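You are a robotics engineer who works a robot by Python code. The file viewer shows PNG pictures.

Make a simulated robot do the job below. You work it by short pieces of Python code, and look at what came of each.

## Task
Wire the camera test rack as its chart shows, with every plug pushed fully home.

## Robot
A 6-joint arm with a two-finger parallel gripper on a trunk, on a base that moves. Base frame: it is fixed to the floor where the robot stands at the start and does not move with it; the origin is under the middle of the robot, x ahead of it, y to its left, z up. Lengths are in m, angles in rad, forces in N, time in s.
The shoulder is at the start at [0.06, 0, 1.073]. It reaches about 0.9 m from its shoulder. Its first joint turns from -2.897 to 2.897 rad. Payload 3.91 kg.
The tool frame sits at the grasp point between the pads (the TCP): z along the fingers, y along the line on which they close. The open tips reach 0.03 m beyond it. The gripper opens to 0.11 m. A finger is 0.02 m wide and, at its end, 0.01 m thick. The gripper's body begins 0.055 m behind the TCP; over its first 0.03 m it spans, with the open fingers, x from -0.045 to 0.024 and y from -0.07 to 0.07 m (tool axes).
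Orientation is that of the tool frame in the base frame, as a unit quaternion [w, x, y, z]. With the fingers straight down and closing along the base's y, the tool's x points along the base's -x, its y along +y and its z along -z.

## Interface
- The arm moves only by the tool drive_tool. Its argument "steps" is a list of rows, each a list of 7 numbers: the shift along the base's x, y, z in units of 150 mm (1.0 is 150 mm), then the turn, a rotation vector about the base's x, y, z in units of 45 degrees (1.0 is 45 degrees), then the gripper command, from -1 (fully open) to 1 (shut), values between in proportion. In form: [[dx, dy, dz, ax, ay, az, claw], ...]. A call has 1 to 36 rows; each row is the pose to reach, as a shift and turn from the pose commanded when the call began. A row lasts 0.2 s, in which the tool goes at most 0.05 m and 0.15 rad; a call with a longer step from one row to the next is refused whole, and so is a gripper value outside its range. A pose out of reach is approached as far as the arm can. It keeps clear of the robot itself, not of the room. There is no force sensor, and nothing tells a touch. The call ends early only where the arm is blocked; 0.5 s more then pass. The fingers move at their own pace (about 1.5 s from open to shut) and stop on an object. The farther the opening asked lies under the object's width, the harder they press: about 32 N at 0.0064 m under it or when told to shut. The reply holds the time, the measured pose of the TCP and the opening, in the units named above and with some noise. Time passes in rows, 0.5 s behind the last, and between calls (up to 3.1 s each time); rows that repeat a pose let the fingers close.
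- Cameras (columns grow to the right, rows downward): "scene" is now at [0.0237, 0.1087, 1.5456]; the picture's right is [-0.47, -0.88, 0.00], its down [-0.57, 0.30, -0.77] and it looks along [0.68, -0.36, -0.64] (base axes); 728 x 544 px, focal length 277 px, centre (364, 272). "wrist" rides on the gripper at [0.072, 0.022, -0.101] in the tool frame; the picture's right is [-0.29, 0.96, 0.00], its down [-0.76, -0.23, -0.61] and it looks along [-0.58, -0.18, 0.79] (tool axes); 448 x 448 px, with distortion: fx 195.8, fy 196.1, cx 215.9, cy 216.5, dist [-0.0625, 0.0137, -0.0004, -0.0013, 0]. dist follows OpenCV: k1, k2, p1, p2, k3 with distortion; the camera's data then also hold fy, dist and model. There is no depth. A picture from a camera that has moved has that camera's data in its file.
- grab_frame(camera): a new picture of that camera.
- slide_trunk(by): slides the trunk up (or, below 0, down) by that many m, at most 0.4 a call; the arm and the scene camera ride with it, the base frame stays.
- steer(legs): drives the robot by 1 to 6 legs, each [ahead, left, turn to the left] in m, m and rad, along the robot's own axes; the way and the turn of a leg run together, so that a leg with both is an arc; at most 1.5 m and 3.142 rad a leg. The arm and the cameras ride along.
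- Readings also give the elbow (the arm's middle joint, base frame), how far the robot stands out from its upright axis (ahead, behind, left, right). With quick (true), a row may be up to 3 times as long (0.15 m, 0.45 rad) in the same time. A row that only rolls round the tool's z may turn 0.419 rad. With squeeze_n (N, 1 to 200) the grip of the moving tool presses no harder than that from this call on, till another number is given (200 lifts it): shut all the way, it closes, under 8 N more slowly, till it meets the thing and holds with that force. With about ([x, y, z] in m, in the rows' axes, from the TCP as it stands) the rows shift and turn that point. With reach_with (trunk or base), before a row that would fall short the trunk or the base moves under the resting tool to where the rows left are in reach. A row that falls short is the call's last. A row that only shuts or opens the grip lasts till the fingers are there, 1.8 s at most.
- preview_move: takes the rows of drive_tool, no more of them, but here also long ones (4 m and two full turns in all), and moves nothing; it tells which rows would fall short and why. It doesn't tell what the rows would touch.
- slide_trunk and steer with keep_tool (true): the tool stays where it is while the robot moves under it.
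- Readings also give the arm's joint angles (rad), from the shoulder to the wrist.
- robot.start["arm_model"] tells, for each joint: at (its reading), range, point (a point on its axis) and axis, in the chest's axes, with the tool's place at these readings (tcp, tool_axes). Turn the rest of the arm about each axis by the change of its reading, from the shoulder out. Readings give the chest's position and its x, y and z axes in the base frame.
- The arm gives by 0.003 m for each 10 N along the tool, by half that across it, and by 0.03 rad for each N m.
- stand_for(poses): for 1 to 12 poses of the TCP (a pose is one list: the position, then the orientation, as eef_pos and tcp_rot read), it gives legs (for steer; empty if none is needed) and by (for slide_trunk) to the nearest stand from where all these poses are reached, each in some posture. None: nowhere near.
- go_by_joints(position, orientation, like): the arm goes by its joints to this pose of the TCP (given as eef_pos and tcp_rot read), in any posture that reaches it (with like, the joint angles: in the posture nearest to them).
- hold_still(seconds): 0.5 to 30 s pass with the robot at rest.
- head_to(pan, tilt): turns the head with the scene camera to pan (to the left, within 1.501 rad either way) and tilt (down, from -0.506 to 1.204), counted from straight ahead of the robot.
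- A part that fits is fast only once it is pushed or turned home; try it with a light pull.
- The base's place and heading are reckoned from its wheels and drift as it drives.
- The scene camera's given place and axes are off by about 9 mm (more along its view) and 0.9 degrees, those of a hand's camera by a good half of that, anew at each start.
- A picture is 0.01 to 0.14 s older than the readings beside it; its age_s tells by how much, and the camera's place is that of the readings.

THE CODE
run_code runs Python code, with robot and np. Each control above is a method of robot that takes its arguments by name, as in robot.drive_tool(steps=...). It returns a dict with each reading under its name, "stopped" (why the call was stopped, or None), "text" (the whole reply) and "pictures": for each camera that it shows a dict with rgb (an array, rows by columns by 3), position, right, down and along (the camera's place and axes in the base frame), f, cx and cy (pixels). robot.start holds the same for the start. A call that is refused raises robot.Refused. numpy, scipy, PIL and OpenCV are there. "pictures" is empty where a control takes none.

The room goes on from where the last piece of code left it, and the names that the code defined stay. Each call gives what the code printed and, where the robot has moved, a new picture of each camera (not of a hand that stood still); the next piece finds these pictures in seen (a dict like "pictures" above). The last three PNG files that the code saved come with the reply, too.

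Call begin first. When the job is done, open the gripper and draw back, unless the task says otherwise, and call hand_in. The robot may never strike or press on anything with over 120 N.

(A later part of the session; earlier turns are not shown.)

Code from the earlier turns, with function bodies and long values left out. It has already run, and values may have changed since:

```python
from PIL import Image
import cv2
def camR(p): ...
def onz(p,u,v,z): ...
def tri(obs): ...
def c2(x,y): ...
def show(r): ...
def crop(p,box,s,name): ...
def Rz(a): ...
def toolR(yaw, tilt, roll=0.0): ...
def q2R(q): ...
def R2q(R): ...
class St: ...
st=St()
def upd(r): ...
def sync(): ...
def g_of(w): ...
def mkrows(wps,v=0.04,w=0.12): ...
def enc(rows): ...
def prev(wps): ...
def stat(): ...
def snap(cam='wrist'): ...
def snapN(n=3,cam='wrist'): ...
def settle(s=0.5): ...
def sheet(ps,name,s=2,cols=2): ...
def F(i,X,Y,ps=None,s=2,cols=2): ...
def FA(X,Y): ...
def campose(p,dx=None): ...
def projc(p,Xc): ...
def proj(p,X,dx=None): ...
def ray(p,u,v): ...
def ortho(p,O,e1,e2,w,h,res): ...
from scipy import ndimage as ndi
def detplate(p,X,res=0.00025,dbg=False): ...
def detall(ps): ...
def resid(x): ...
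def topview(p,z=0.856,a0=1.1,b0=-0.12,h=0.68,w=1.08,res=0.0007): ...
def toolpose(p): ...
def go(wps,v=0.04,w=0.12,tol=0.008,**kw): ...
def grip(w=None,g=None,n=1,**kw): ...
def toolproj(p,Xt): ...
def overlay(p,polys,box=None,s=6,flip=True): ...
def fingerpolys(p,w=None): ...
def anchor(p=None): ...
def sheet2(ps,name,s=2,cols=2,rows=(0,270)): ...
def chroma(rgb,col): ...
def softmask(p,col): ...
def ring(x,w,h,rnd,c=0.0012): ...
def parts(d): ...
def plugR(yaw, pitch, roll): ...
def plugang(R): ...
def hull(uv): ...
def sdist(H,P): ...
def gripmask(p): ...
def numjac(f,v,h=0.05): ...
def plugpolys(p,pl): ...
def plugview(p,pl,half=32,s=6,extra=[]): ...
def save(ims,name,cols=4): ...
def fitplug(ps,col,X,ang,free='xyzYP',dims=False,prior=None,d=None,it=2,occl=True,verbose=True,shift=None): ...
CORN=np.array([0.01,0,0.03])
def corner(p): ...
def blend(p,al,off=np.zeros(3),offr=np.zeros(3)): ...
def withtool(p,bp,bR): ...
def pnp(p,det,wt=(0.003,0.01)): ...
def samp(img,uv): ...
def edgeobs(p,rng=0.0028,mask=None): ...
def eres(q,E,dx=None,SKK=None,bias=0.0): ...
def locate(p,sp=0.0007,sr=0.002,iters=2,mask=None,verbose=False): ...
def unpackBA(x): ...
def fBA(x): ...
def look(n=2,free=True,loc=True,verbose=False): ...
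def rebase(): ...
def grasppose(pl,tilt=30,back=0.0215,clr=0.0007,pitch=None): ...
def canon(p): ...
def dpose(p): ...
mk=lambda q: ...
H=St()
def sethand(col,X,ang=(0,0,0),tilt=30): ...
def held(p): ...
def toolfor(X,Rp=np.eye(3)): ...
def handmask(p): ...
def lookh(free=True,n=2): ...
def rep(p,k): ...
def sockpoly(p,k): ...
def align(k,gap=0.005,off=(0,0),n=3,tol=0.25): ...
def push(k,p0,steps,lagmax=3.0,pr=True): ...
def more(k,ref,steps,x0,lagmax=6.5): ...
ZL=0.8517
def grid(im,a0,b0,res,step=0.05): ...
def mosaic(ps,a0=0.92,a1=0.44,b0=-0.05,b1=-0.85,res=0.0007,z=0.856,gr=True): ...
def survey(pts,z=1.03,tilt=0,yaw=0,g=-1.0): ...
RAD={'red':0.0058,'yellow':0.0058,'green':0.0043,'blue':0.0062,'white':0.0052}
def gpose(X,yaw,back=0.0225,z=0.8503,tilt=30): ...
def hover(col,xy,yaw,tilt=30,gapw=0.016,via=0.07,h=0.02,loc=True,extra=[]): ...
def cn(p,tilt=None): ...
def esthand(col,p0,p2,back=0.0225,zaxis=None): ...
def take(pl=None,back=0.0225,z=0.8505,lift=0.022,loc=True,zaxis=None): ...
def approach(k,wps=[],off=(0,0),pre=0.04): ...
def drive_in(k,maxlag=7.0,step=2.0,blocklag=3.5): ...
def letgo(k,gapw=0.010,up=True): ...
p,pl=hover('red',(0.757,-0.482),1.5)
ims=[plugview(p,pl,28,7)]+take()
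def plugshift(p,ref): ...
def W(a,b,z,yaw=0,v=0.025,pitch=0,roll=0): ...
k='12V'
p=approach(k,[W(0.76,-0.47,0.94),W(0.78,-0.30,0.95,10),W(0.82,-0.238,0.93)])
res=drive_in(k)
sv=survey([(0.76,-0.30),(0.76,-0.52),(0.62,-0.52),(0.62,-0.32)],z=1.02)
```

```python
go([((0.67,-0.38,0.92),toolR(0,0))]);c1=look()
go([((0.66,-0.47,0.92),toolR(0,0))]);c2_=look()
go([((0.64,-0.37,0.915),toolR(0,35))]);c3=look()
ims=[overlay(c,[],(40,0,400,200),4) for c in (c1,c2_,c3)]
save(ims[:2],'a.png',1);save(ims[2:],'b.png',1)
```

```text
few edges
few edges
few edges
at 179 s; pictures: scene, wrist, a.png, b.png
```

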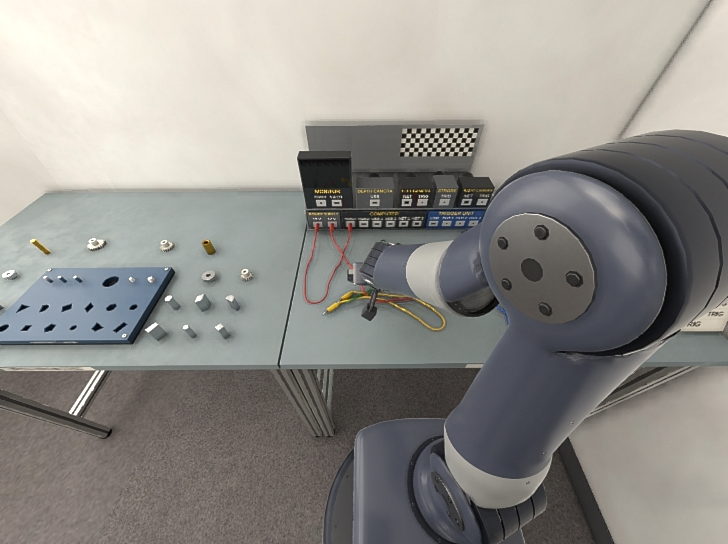

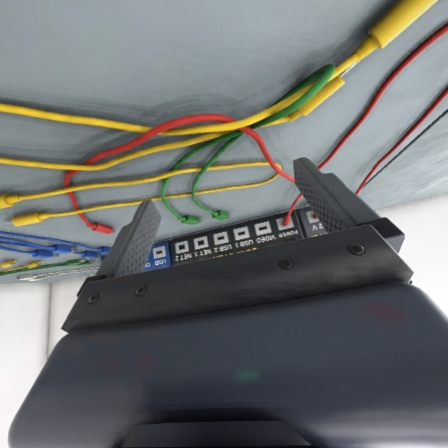

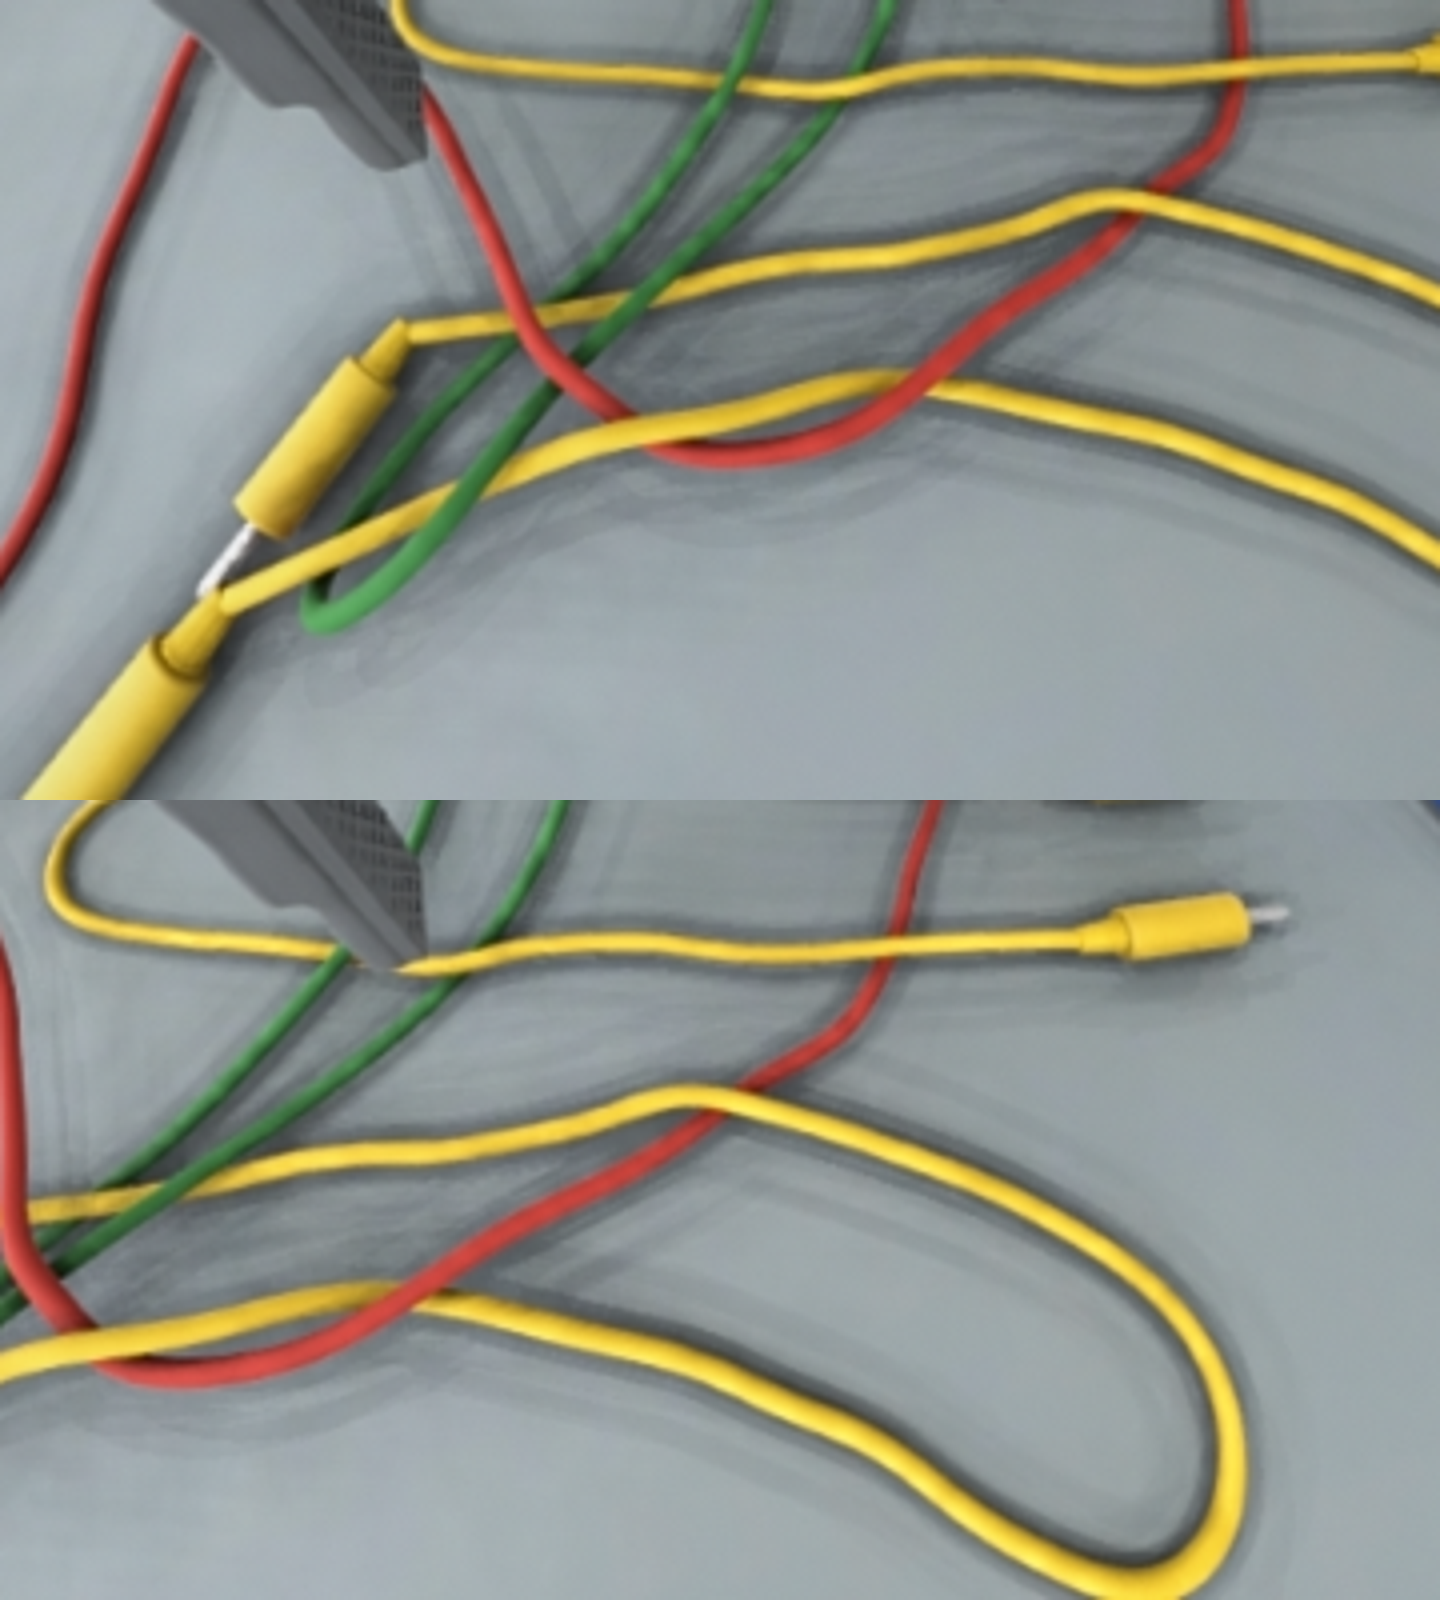

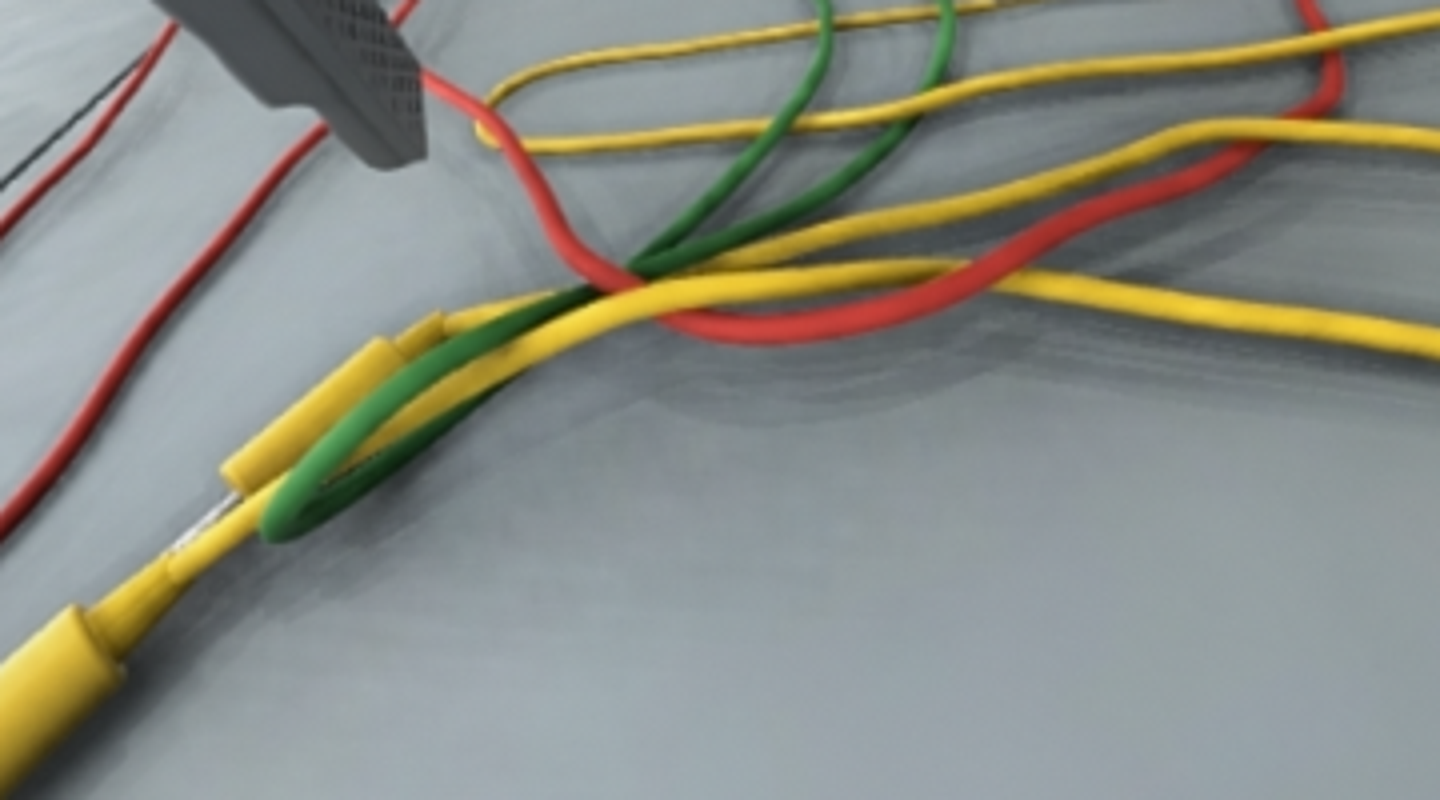

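```python
go([(st.cp+[0,0,0.04],None)])
p,pl=hover('green',(0.820,-0.441),24,extra=[sv[1]])
ims=[plugview(p,pl,28,7)]
save(ims,'a.png')
```

```text
green X [ 819.49 -441.69  856.  ] ang [22.7  0.   0. ] {} rms 0.138 views 1 sh []
green X [ 819.33 -441.62  855.31] ang [22.7 -3.4 -3.4] {} rms 0.117 views 2 sh [-0.   0.2 -0.3 -0.1]
at 183 s; pictures: scene, wrist, a.png
```

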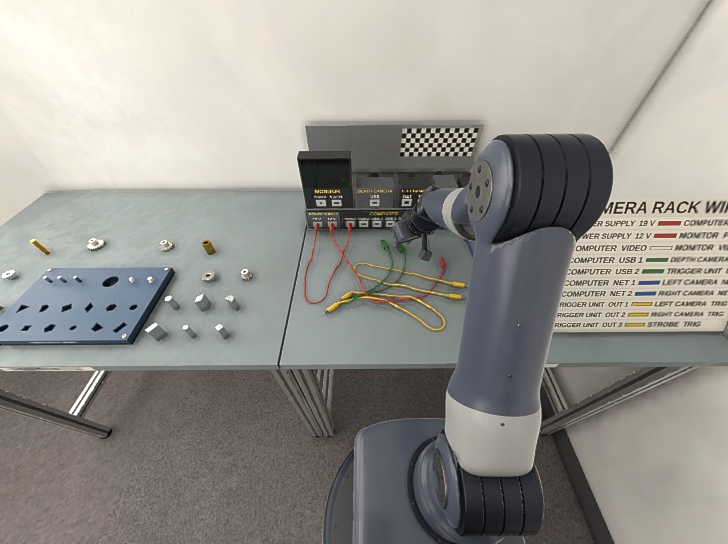

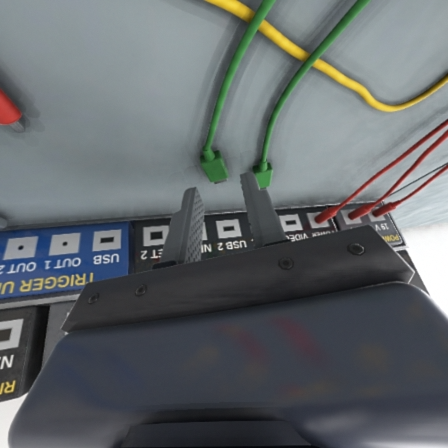

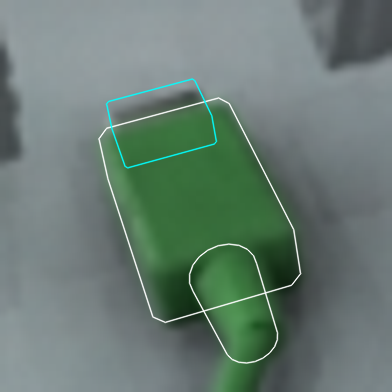

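```python
ims=take(z=0.8499,back=0.0215)
k='TUSB';p=approach(k,[W(0.825,-0.47,0.895,10),W(0.84,-0.54,0.89,0)])
save(ims+[plugview(p,held(p),28,7,sockpoly(p,k))],'a.png')
```

```text
green X [22.54 -0.67  4.88] ang [-2.1  0.   0. ] {} rms 0.163 views 1 sh []
corner z 0.8511 shift [-1.3   0.13] in hand x,z 22.8 4.8 open 0.0157
align [-15.02  -0.34   1.56] [ 0.17 -0.05  0.18] n 190
align [-14.31   0.07  -0.57] [ 0.19 -0.06  0.19] n 189
align [-13.59   0.42  -0.52] [ 0.18 -0.08  0.18] n 190
shift since pick [0.69 0.57]
at 190 s; pictures: scene, wrist, a.png
```

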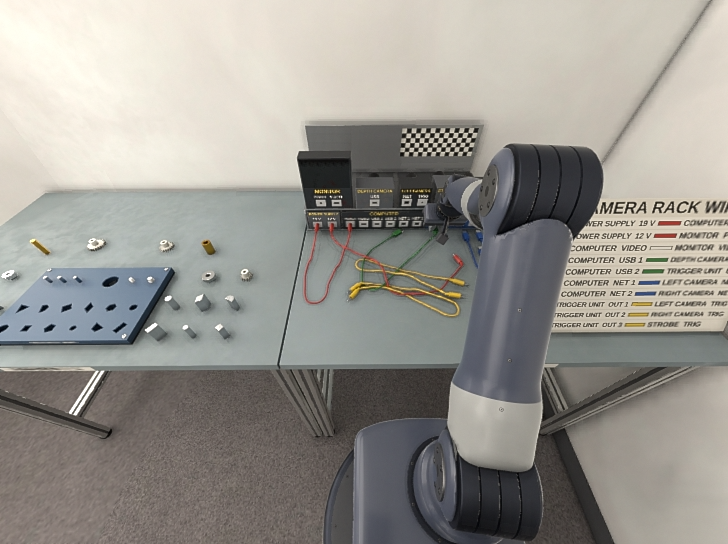

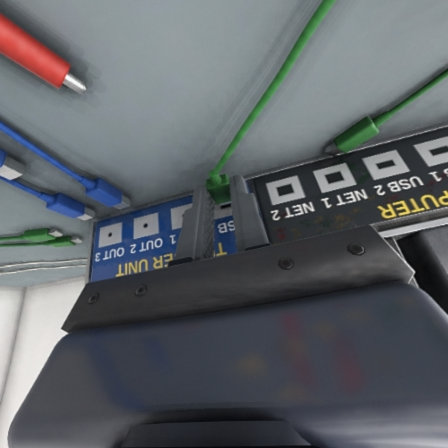

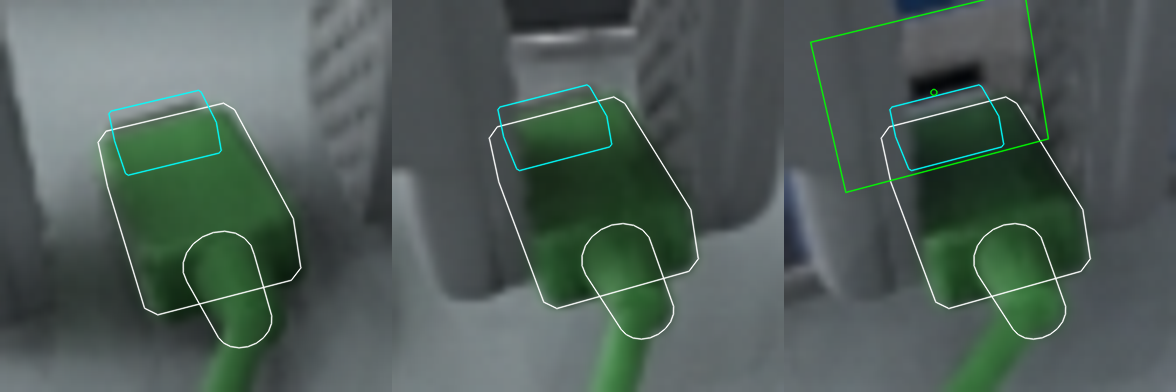

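```python
res=drive_in(k)
if res=='stop': save(letgo(k),'a.png')
```

```text
stop -10.5>(-10.4 0.7 0.6|-0.0 -0.0) -8.5>(-8.4 1.0 0.9|-0.0 -0.1) -6.5>(-7.1 0.3 0.7|-0.0 -0.2) -4.5>(-5.8 0.2 -0.6|0.1 0.1) -2.5>(-4.9 -0.1 -0.6|0.2 0.1) -0.5>(-3.8 -0.2 -0.6|0.1 0.1) 1.5>(-2.8 -0.2 -0.6|0.1 0.1) 2.7>(-0.9 -0.2 -0.7|0.0 0.1) 3.9>(-0.2 -0.2 -0.7|0.0 0.1) 5.1>(1.2 -0.2 -0.7|-0.0 0.1) 6.3>(1.3 -0.2 -0.8|-0.0 0.1) 7.5>(1.3 -0.2 -0.8|-0.1 0.1)
eased [ 1.32 -0.21 -0.69] light pull [ 1.31 -0.2  -0.66]
shoulder gap from above 0.4
at 201 s; pictures: scene, wrist, a.png
```

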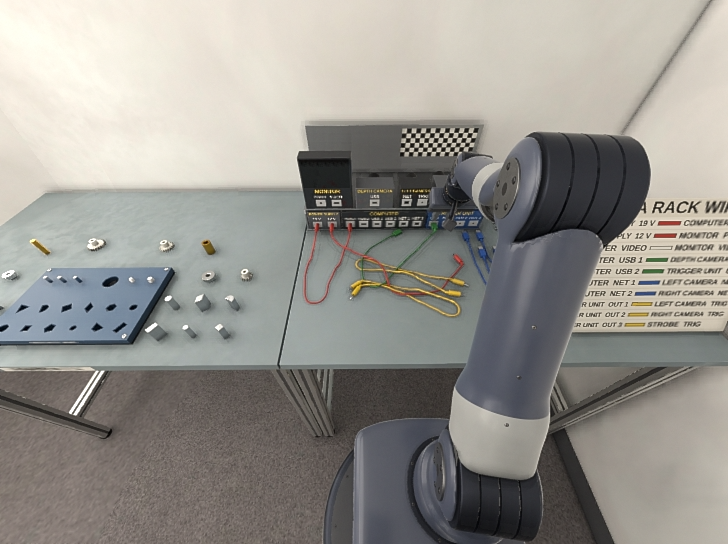

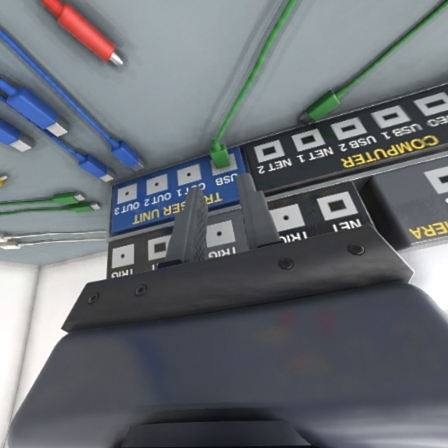

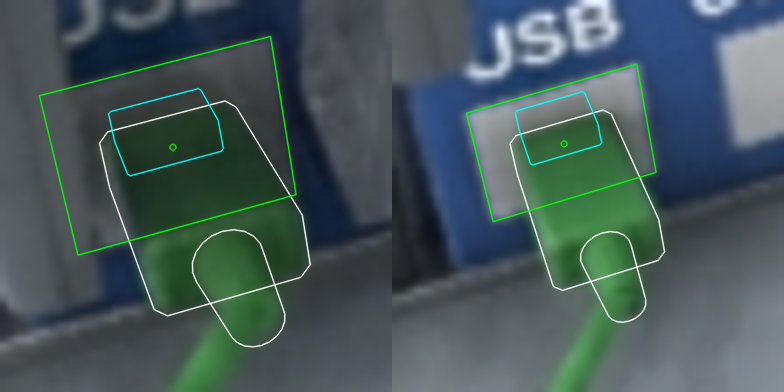

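```python
RAD['green']=0.0049
go([(st.cp+[-0.04,0,0.04],None)])
sv=survey([(0.80,-0.45),(0.66,-0.52),(0.66,-0.34)],z=1.0)
Image.fromarray(mosaic(sv,b0=-0.12,b1=-0.76,a1=0.5,res=0.0006)).save('a.png')
g1a=fitplug(sv[:1],'green',(0.853,-0.445,ZL+.0049),(-50,0,0),free='xyY')
```

```text
few edges
few edges
green X [ 885.02 -452.63  856.6 ] ang [-53.3   0.    0. ] {} rms 0.09 views 1 sh []
at 207 s; pictures: scene, wrist, a.png
```

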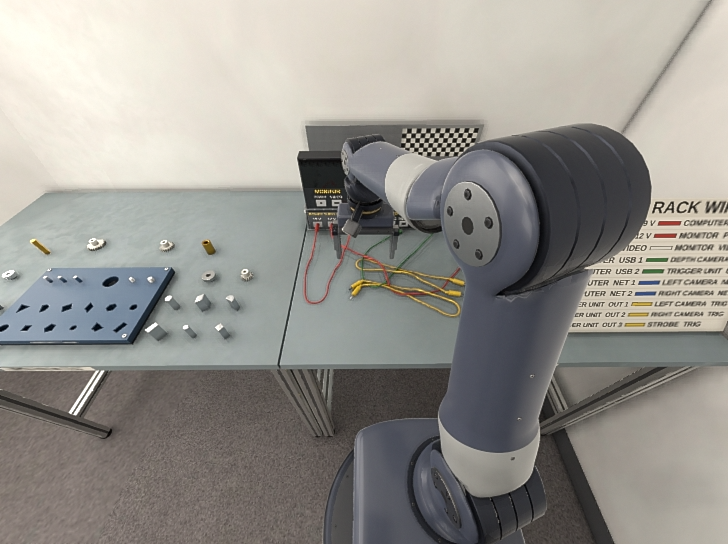

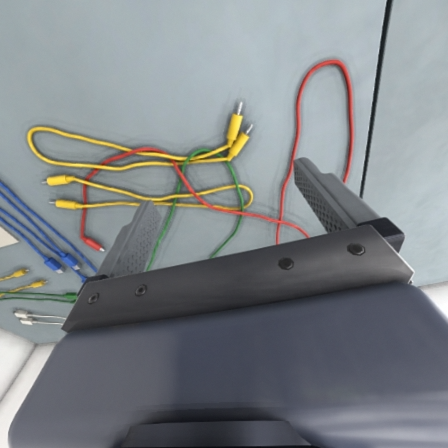

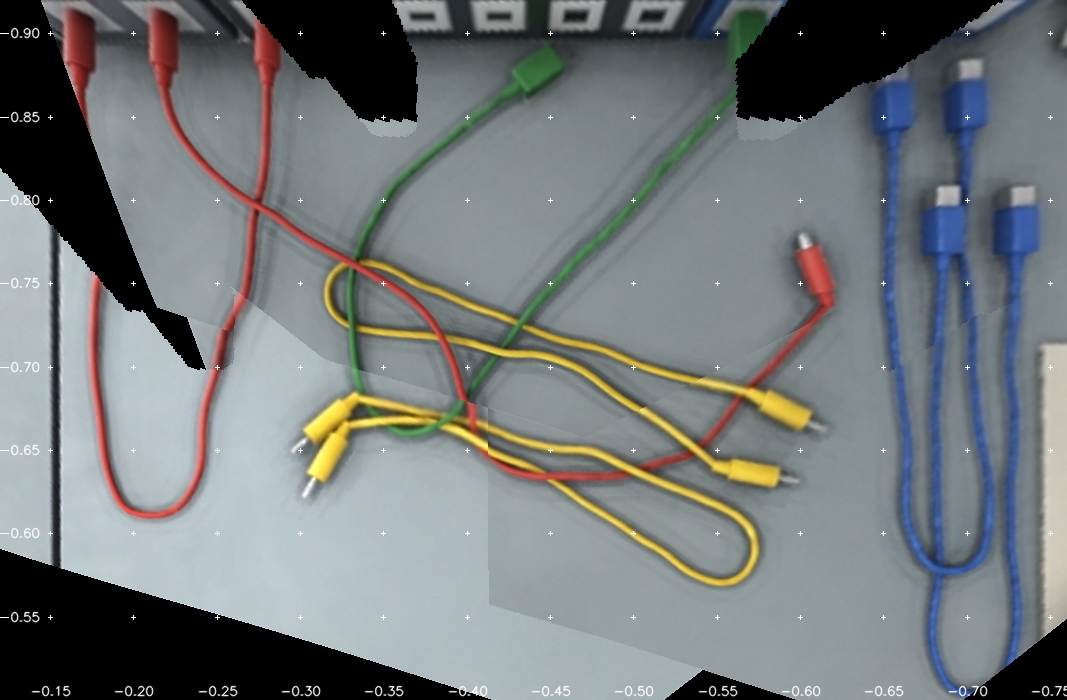

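```python
def cablefit(p,col,xy,yaw,z=None,half=0.012,lat=0.012):
    z=ZL+0.0025 if z is None else z
    u=Rz(np.radians(yaw))[:,0];n=Rz(np.radians(yaw))[:,1];c=np.array([xy[0],xy[1],z])
    ss=np.linspace(-half,half,9);ts=np.linspace(-lat,lat,81)
    uv=proj(p,c+ss[:,None,None]*u+ts[None,:,None]*n);m=samp(np.clip(chroma(p['rgb'],col)-15,0,None).astype(np.float32),uv)
    t=[]
    for row in m:
        j=np.argmax(ndi.gaussian_filter1d(row,3));w=row*(np.abs(ts-ts[j])<0.004);t.append((w*ts).sum()/(w.sum()+1e-9))
    k1,k0=np.polyfit(ss,t,1);print('cable off',round(k0*1e3,1),'dyaw',round(np.degrees(np.arctan(k1)),1),'min',m.max(1).min().round(0))
    return c+k0*n,yaw+np.degrees(np.arctan(k1))
def cpose(c,yaw,z,tilt): R=toolR(yaw,tilt);return np.array([c[0],c[1],z])-R@CORN,R
def CW(c,yaw,z,tilt,g=None,v=0.02): a,b=cpose(c,yaw,z,tilt);return (a,b,g,v)
c=(0.812,-0.360);yw=-42
go([CW(c,yw,0.93,25,g_of(0.024),0.04),CW(c,yw,0.875,25)])
p=look();c,yw=cablefit(p,'green',c,yw)
print(c,yw)
save([overlay(p,[(proj(p,c),(255,255,255))],(120,60,320,240),4)],'a.png')
```

```text
cable off 0.3 dyaw -1.5 min 31.0
[ 0.8122 -0.3597  0.8542] -43.49541245188561
at 210 s; pictures: scene, wrist, a.png
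```

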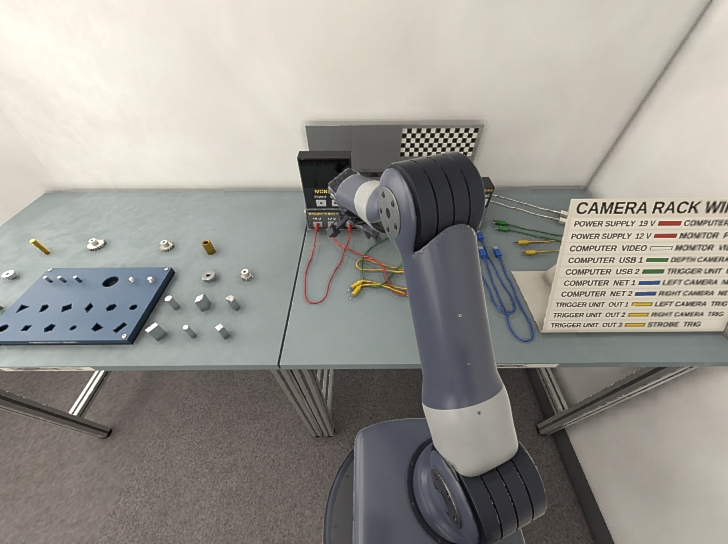

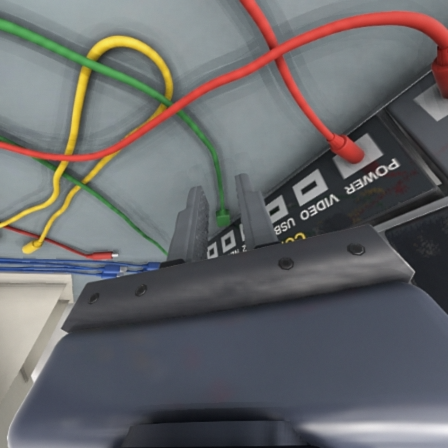

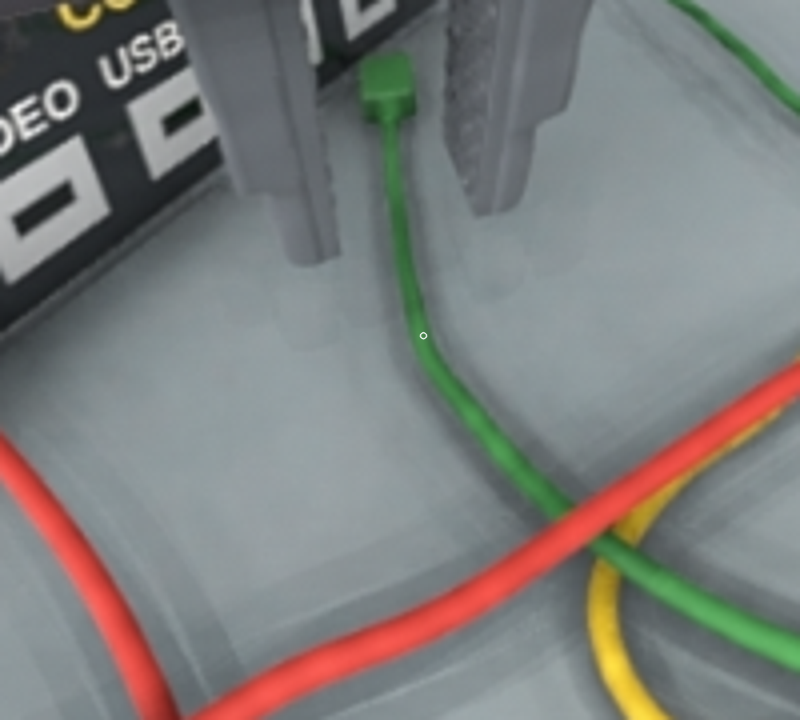

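```python
c,yw=cablefit(p,'green',(0.851,-0.406),-53);print(c,yw)
go([CW(c,-25,0.89,36,g_of(0.028)),CW(c,-25,0.86,36,v=0.01),CW(c,-25,0.8498,36,v=0.005)])
pa=look();grip(g=1.0);settle();print(st.open)
pb=look()
go([CW(c,-25,0.855,36,v=0.005),CW(c+[-0.03,-0.002,0],-15,0.857,36,v=0.008),CW(c+[-0.06,-0.008,0],0,0.857,36,v=0.008),CW(c+[-0.06,-0.008,0],0,0.8525,36,v=0.005)])
pc=look();print(st.open)
save([overlay(q,[],(150,120,290,240),4) for q in (pa,pb,pc)],'a.png')
```

```text
cable off -0.4 dyaw -0.3 min 28.0
[ 0.8507 -0.4062  0.8542] -53.30868630558944
0.0026
0.0026
at 216 s; pictures: scene, wrist, a.png
```

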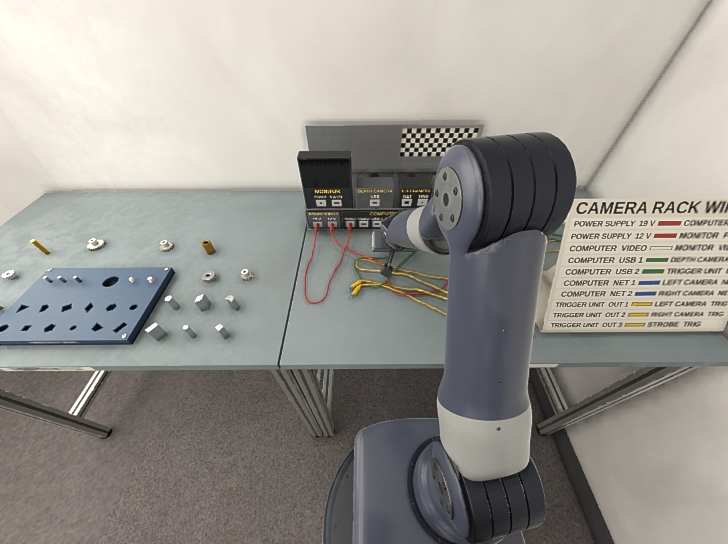

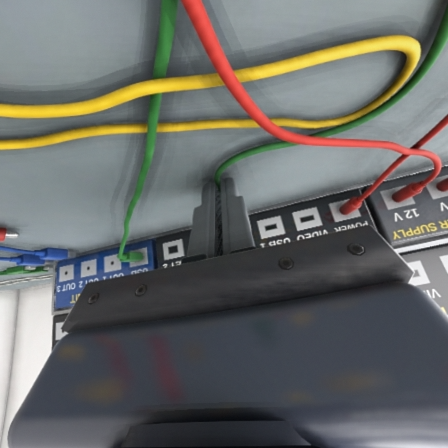

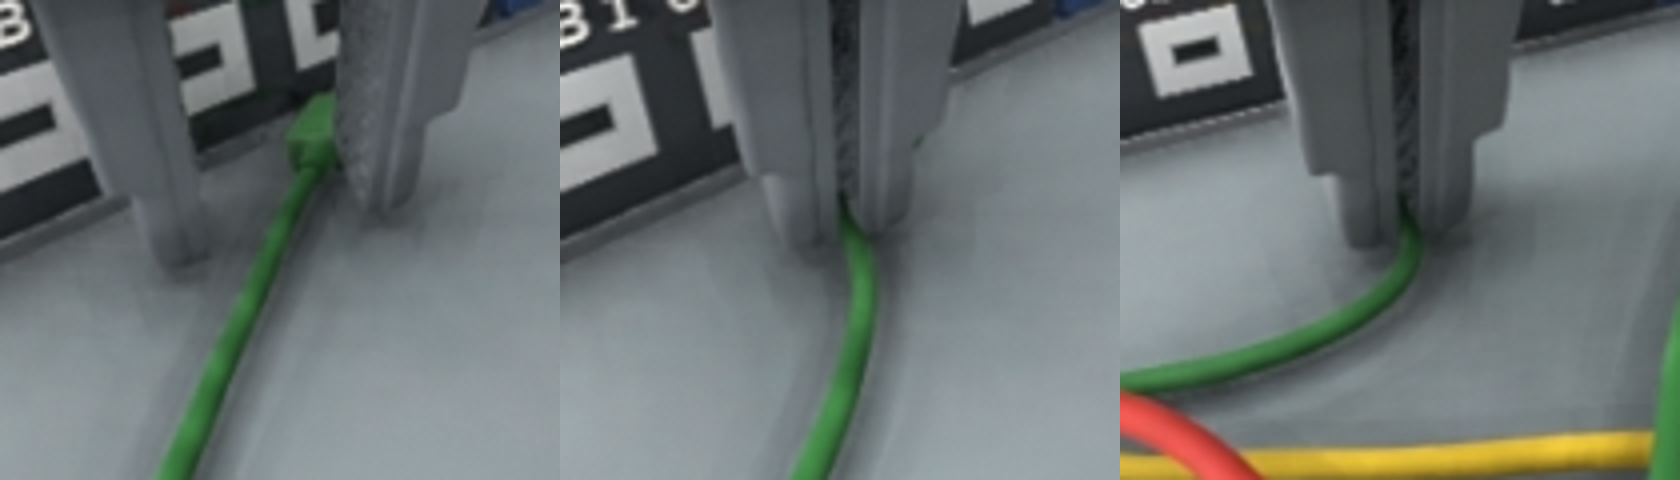

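```python
grip(0.03);go([(st.cp+[0,0,0.03],None),((0.80,-0.42,0.95),toolR(0,15),g_of(0.06))],v=0.02)
p=look()
Image.fromarray(mosaic([p],b0=-0.3,b1=-0.6,a1=0.7,res=0.0004)).save('a.png')
```

```text
at 218 s; pictures: scene, wrist, a.png
```

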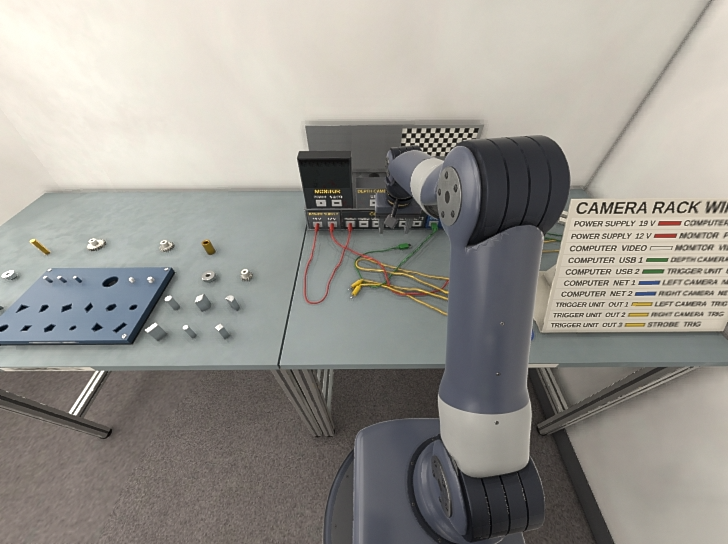

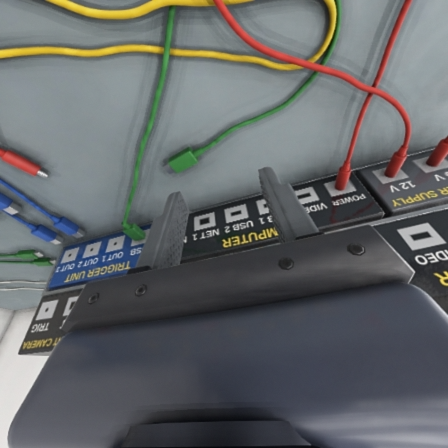

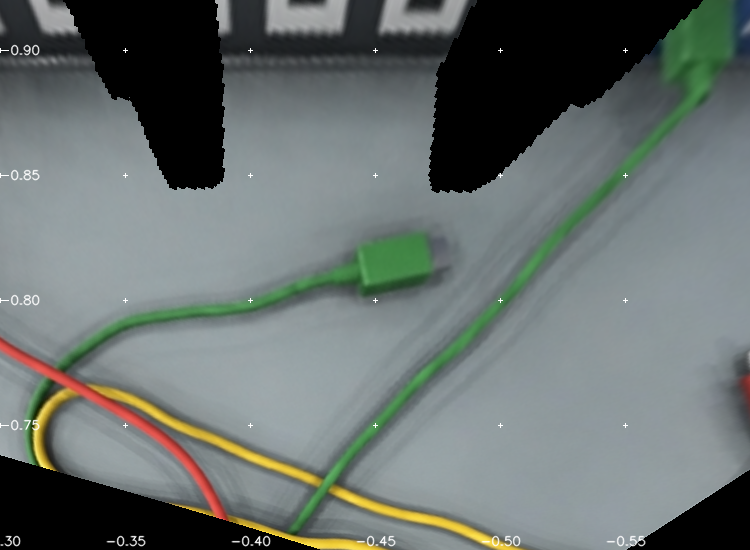

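```python
g1a=fitplug([p],'green',(0.817,-0.472,ZL+.0049),(-78,0,0),free='xyY')
go([((0.77,-0.44,0.95),toolR(-70,30))])
p1,pl=hover('green',g1a['X'],g1a['ang'][0],extra=[p],via=0.05)
ims=[plugview(p1,pl,28,7)]
save(ims,'a.png')
```

```text
green X [ 817.24 -469.4   856.6 ] ang [-77.1   0.    0. ] {} rms 0.103 views 1 sh []
green X [ 816.6  -469.72  856.6 ] ang [-78.2   0.    0. ] {} rms 0.097 views 1 sh []
green X [ 817.11 -470.22  855.9 ] ang [-77.8  -0.3  -0.9] {} rms 0.1 views 2 sh [-0.4  0.2  0.4  0. ]
at 222 s; pictures: scene, wrist, a.png
```

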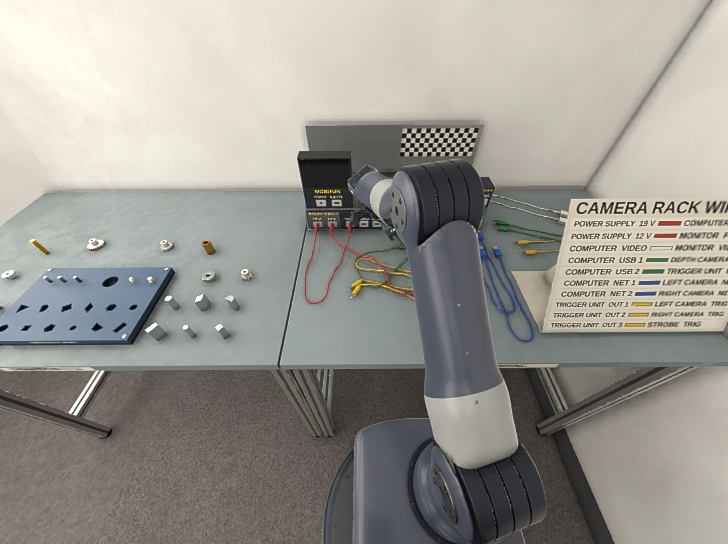

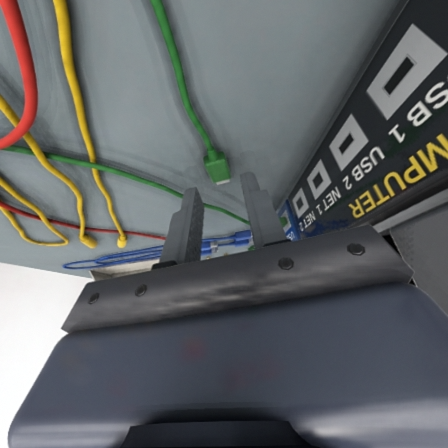

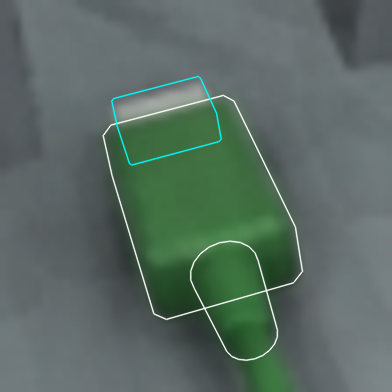

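```python
ims=take(z=0.8499,back=0.0215)
k='CU2';p=approach(k,[W(0.812,-0.465,0.895,-70),W(0.82,-0.44,0.895,-30),W(0.835,-0.422,0.89,0)])
ims.append(plugview(p,held(p),28,7,sockpoly(p,k)))
res=drive_in(k)
if res=='stop': ims+=letgo(k)
save(ims,'a.png',5)
```

```text
green X [21.23 -1.31  6.24] ang [-0.4  0.   0. ] {} rms 0.135 views 1 sh []
corner z 0.8504 shift [-1.56  2.08] in hand x,z 21.5 4.6 open 0.0162
align [-15.34  -1.54   0.89] [-0.01 -0.08  0.41] n 290
align [-14.64  -0.05   0.03] [-0.04 -0.07  0.39] n 289
shift since pick [ 1.12 -0.46]
stop -10.5>(-9.9 0.4 -0.5|-0.1 0.0) -8.5>(-9.2 0.0 -0.4|-0.1 -0.0) -6.5>(-7.5 0.0 -0.5|-0.1 -0.0) -4.5>(-6.3 -0.0 -0.5|-0.0 -0.1) -2.5>(-5.6 0.1 -0.5|-0.0 -0.0) -0.5>(-2.7 -0.0 -0.5|-0.0 -0.1) 1.5>(-1.1 0.0 -0.6|-0.0 -0.1) 3.5>(-1.1 0.0 -0.6|-0.1 -0.1) 4.7>(-1.1 0.0 -0.6|-0.1 -0.0)
eased [-1.05  0.01 -0.55] light pull [-1.05  0.01 -0.54]
shoulder gap from above 0.6
at 239 s; pictures: scene, wrist, a.png
```

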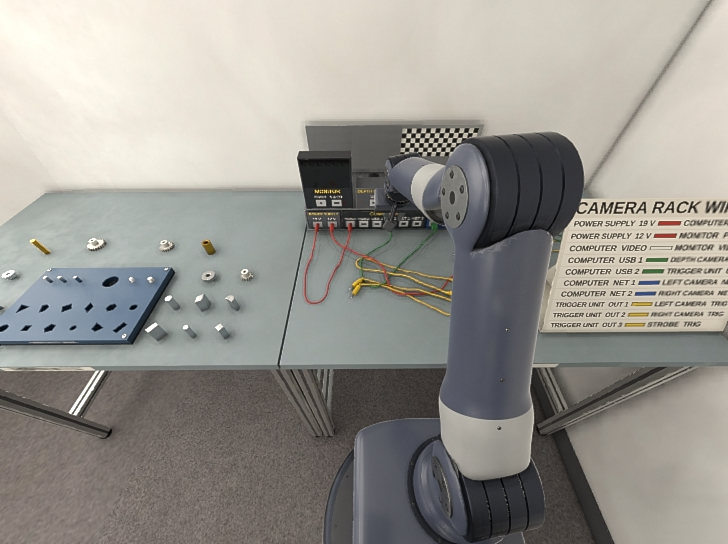

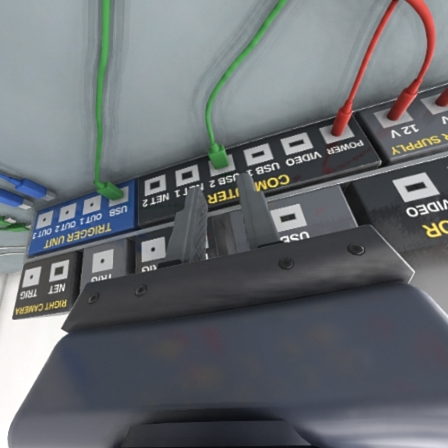

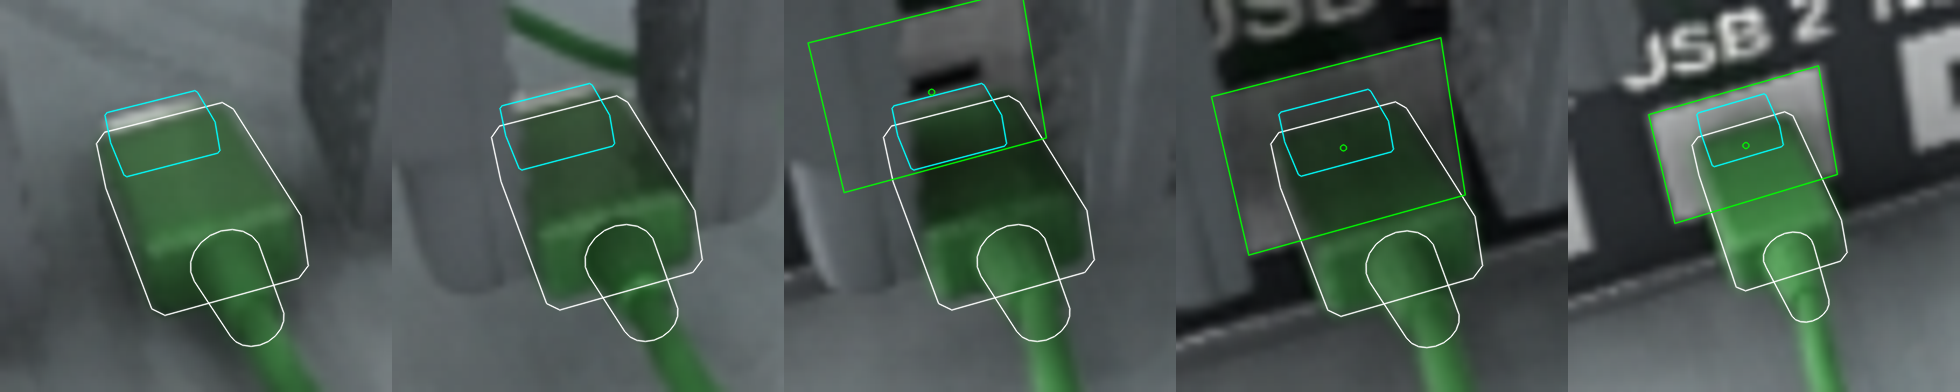

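```python
def esthand(col,p0,p2,back=0.0225,zaxis=None):
    cz=corner(p0)[2];zz=(ZL+RAD[col] if zaxis is None else zaxis)-cz
    if zaxis is None: zz=0.5*zz+0.5*(RAD[col]+0.0003)
    a0=fitplug([cn(p0)],col,(back,0,zz),(0,0,0),free='xyY')
    sethand(col,(a0['X'][0],0.0003,zz),tilt=H.tilt);sh=plugshift(p0,p2)
    z2=zz-np.clip(0.0004*np.nan_to_num(sh[1]),-0.0004,0.0004);sethand(col,(a0['X'][0],0.0003,z2),tilt=H.tilt)
    print('corner z',round(cz,4),'shift',sh.round(2),'in hand x,z',round(a0['X'][0]*1e3,1),round(z2*1e3,1),'open',st.open);H.ref=p2;H.p0=p0;H.a0=a0
    return a0
go([(st.cp+[-0.04,0,0.03],None)])
sv=survey([(0.76,-0.40),(0.76,-0.56),(0.66,-0.54),(0.68,-0.38)],z=0.97)
Image.fromarray(mosaic(sv,b0=-0.22,b1=-0.72,a0=0.87,a1=0.52,res=0.0004,z=0.86)).save('a.png')
```

```text
few edges
few edges
at 245 s; pictures: scene, wrist, a.png
```

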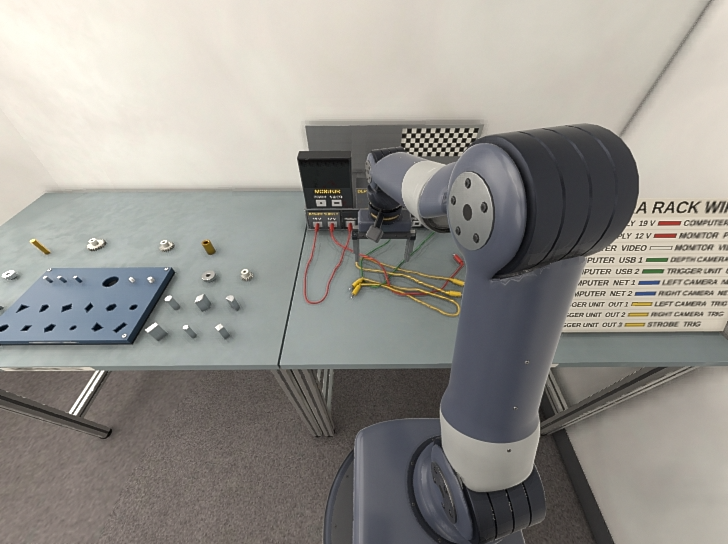

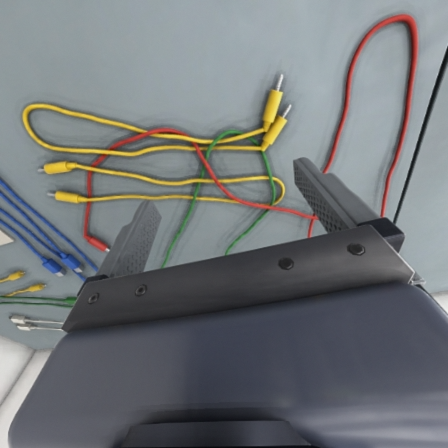

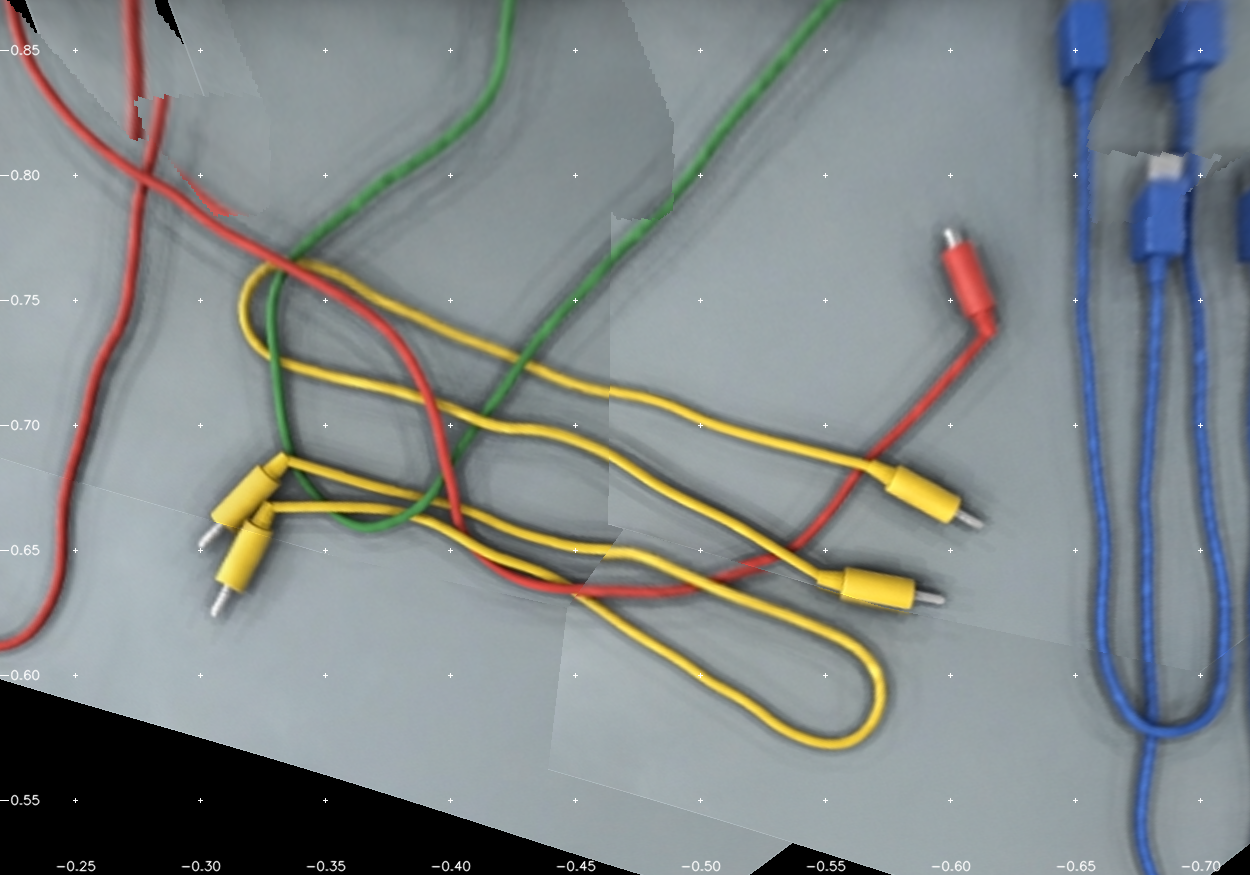

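```python
c=(0.590,-0.572);yw=-5
go([CW(c,yw,0.93,10,g_of(0.024),0.04),CW(c,yw,0.872,10)])
p=look(loc=False);c,yw2=cablefit(p,'yellow',c,yw,half=0.006);print(c,yw2)
c=c-[0.006,0,0]
go([CW(c,yw,0.857,10,v=0.008),CW(c,yw,0.8500,10,v=0.004)]);grip(g=1.0);settle();print(st.open)
go([CW(c,yw,0.87,10,v=0.01),CW((0.55,-0.625),yw,0.92,5,v=0.012)]);print(st.open)
q1=look(loc=False)
go([CW((0.53,-0.64),yw,0.98,0,v=0.012)]);print(st.open)
q2=look(loc=False)
sheet2([q1,q2],'a.png')
```

```text
cable off -0.4 dyaw 0.9 min 112.0
[ 0.59   -0.5724  0.8542] -4.144432477902029
0.0033
0.0033
0.0033
at 255 s; pictures: scene, wrist, a.png
```

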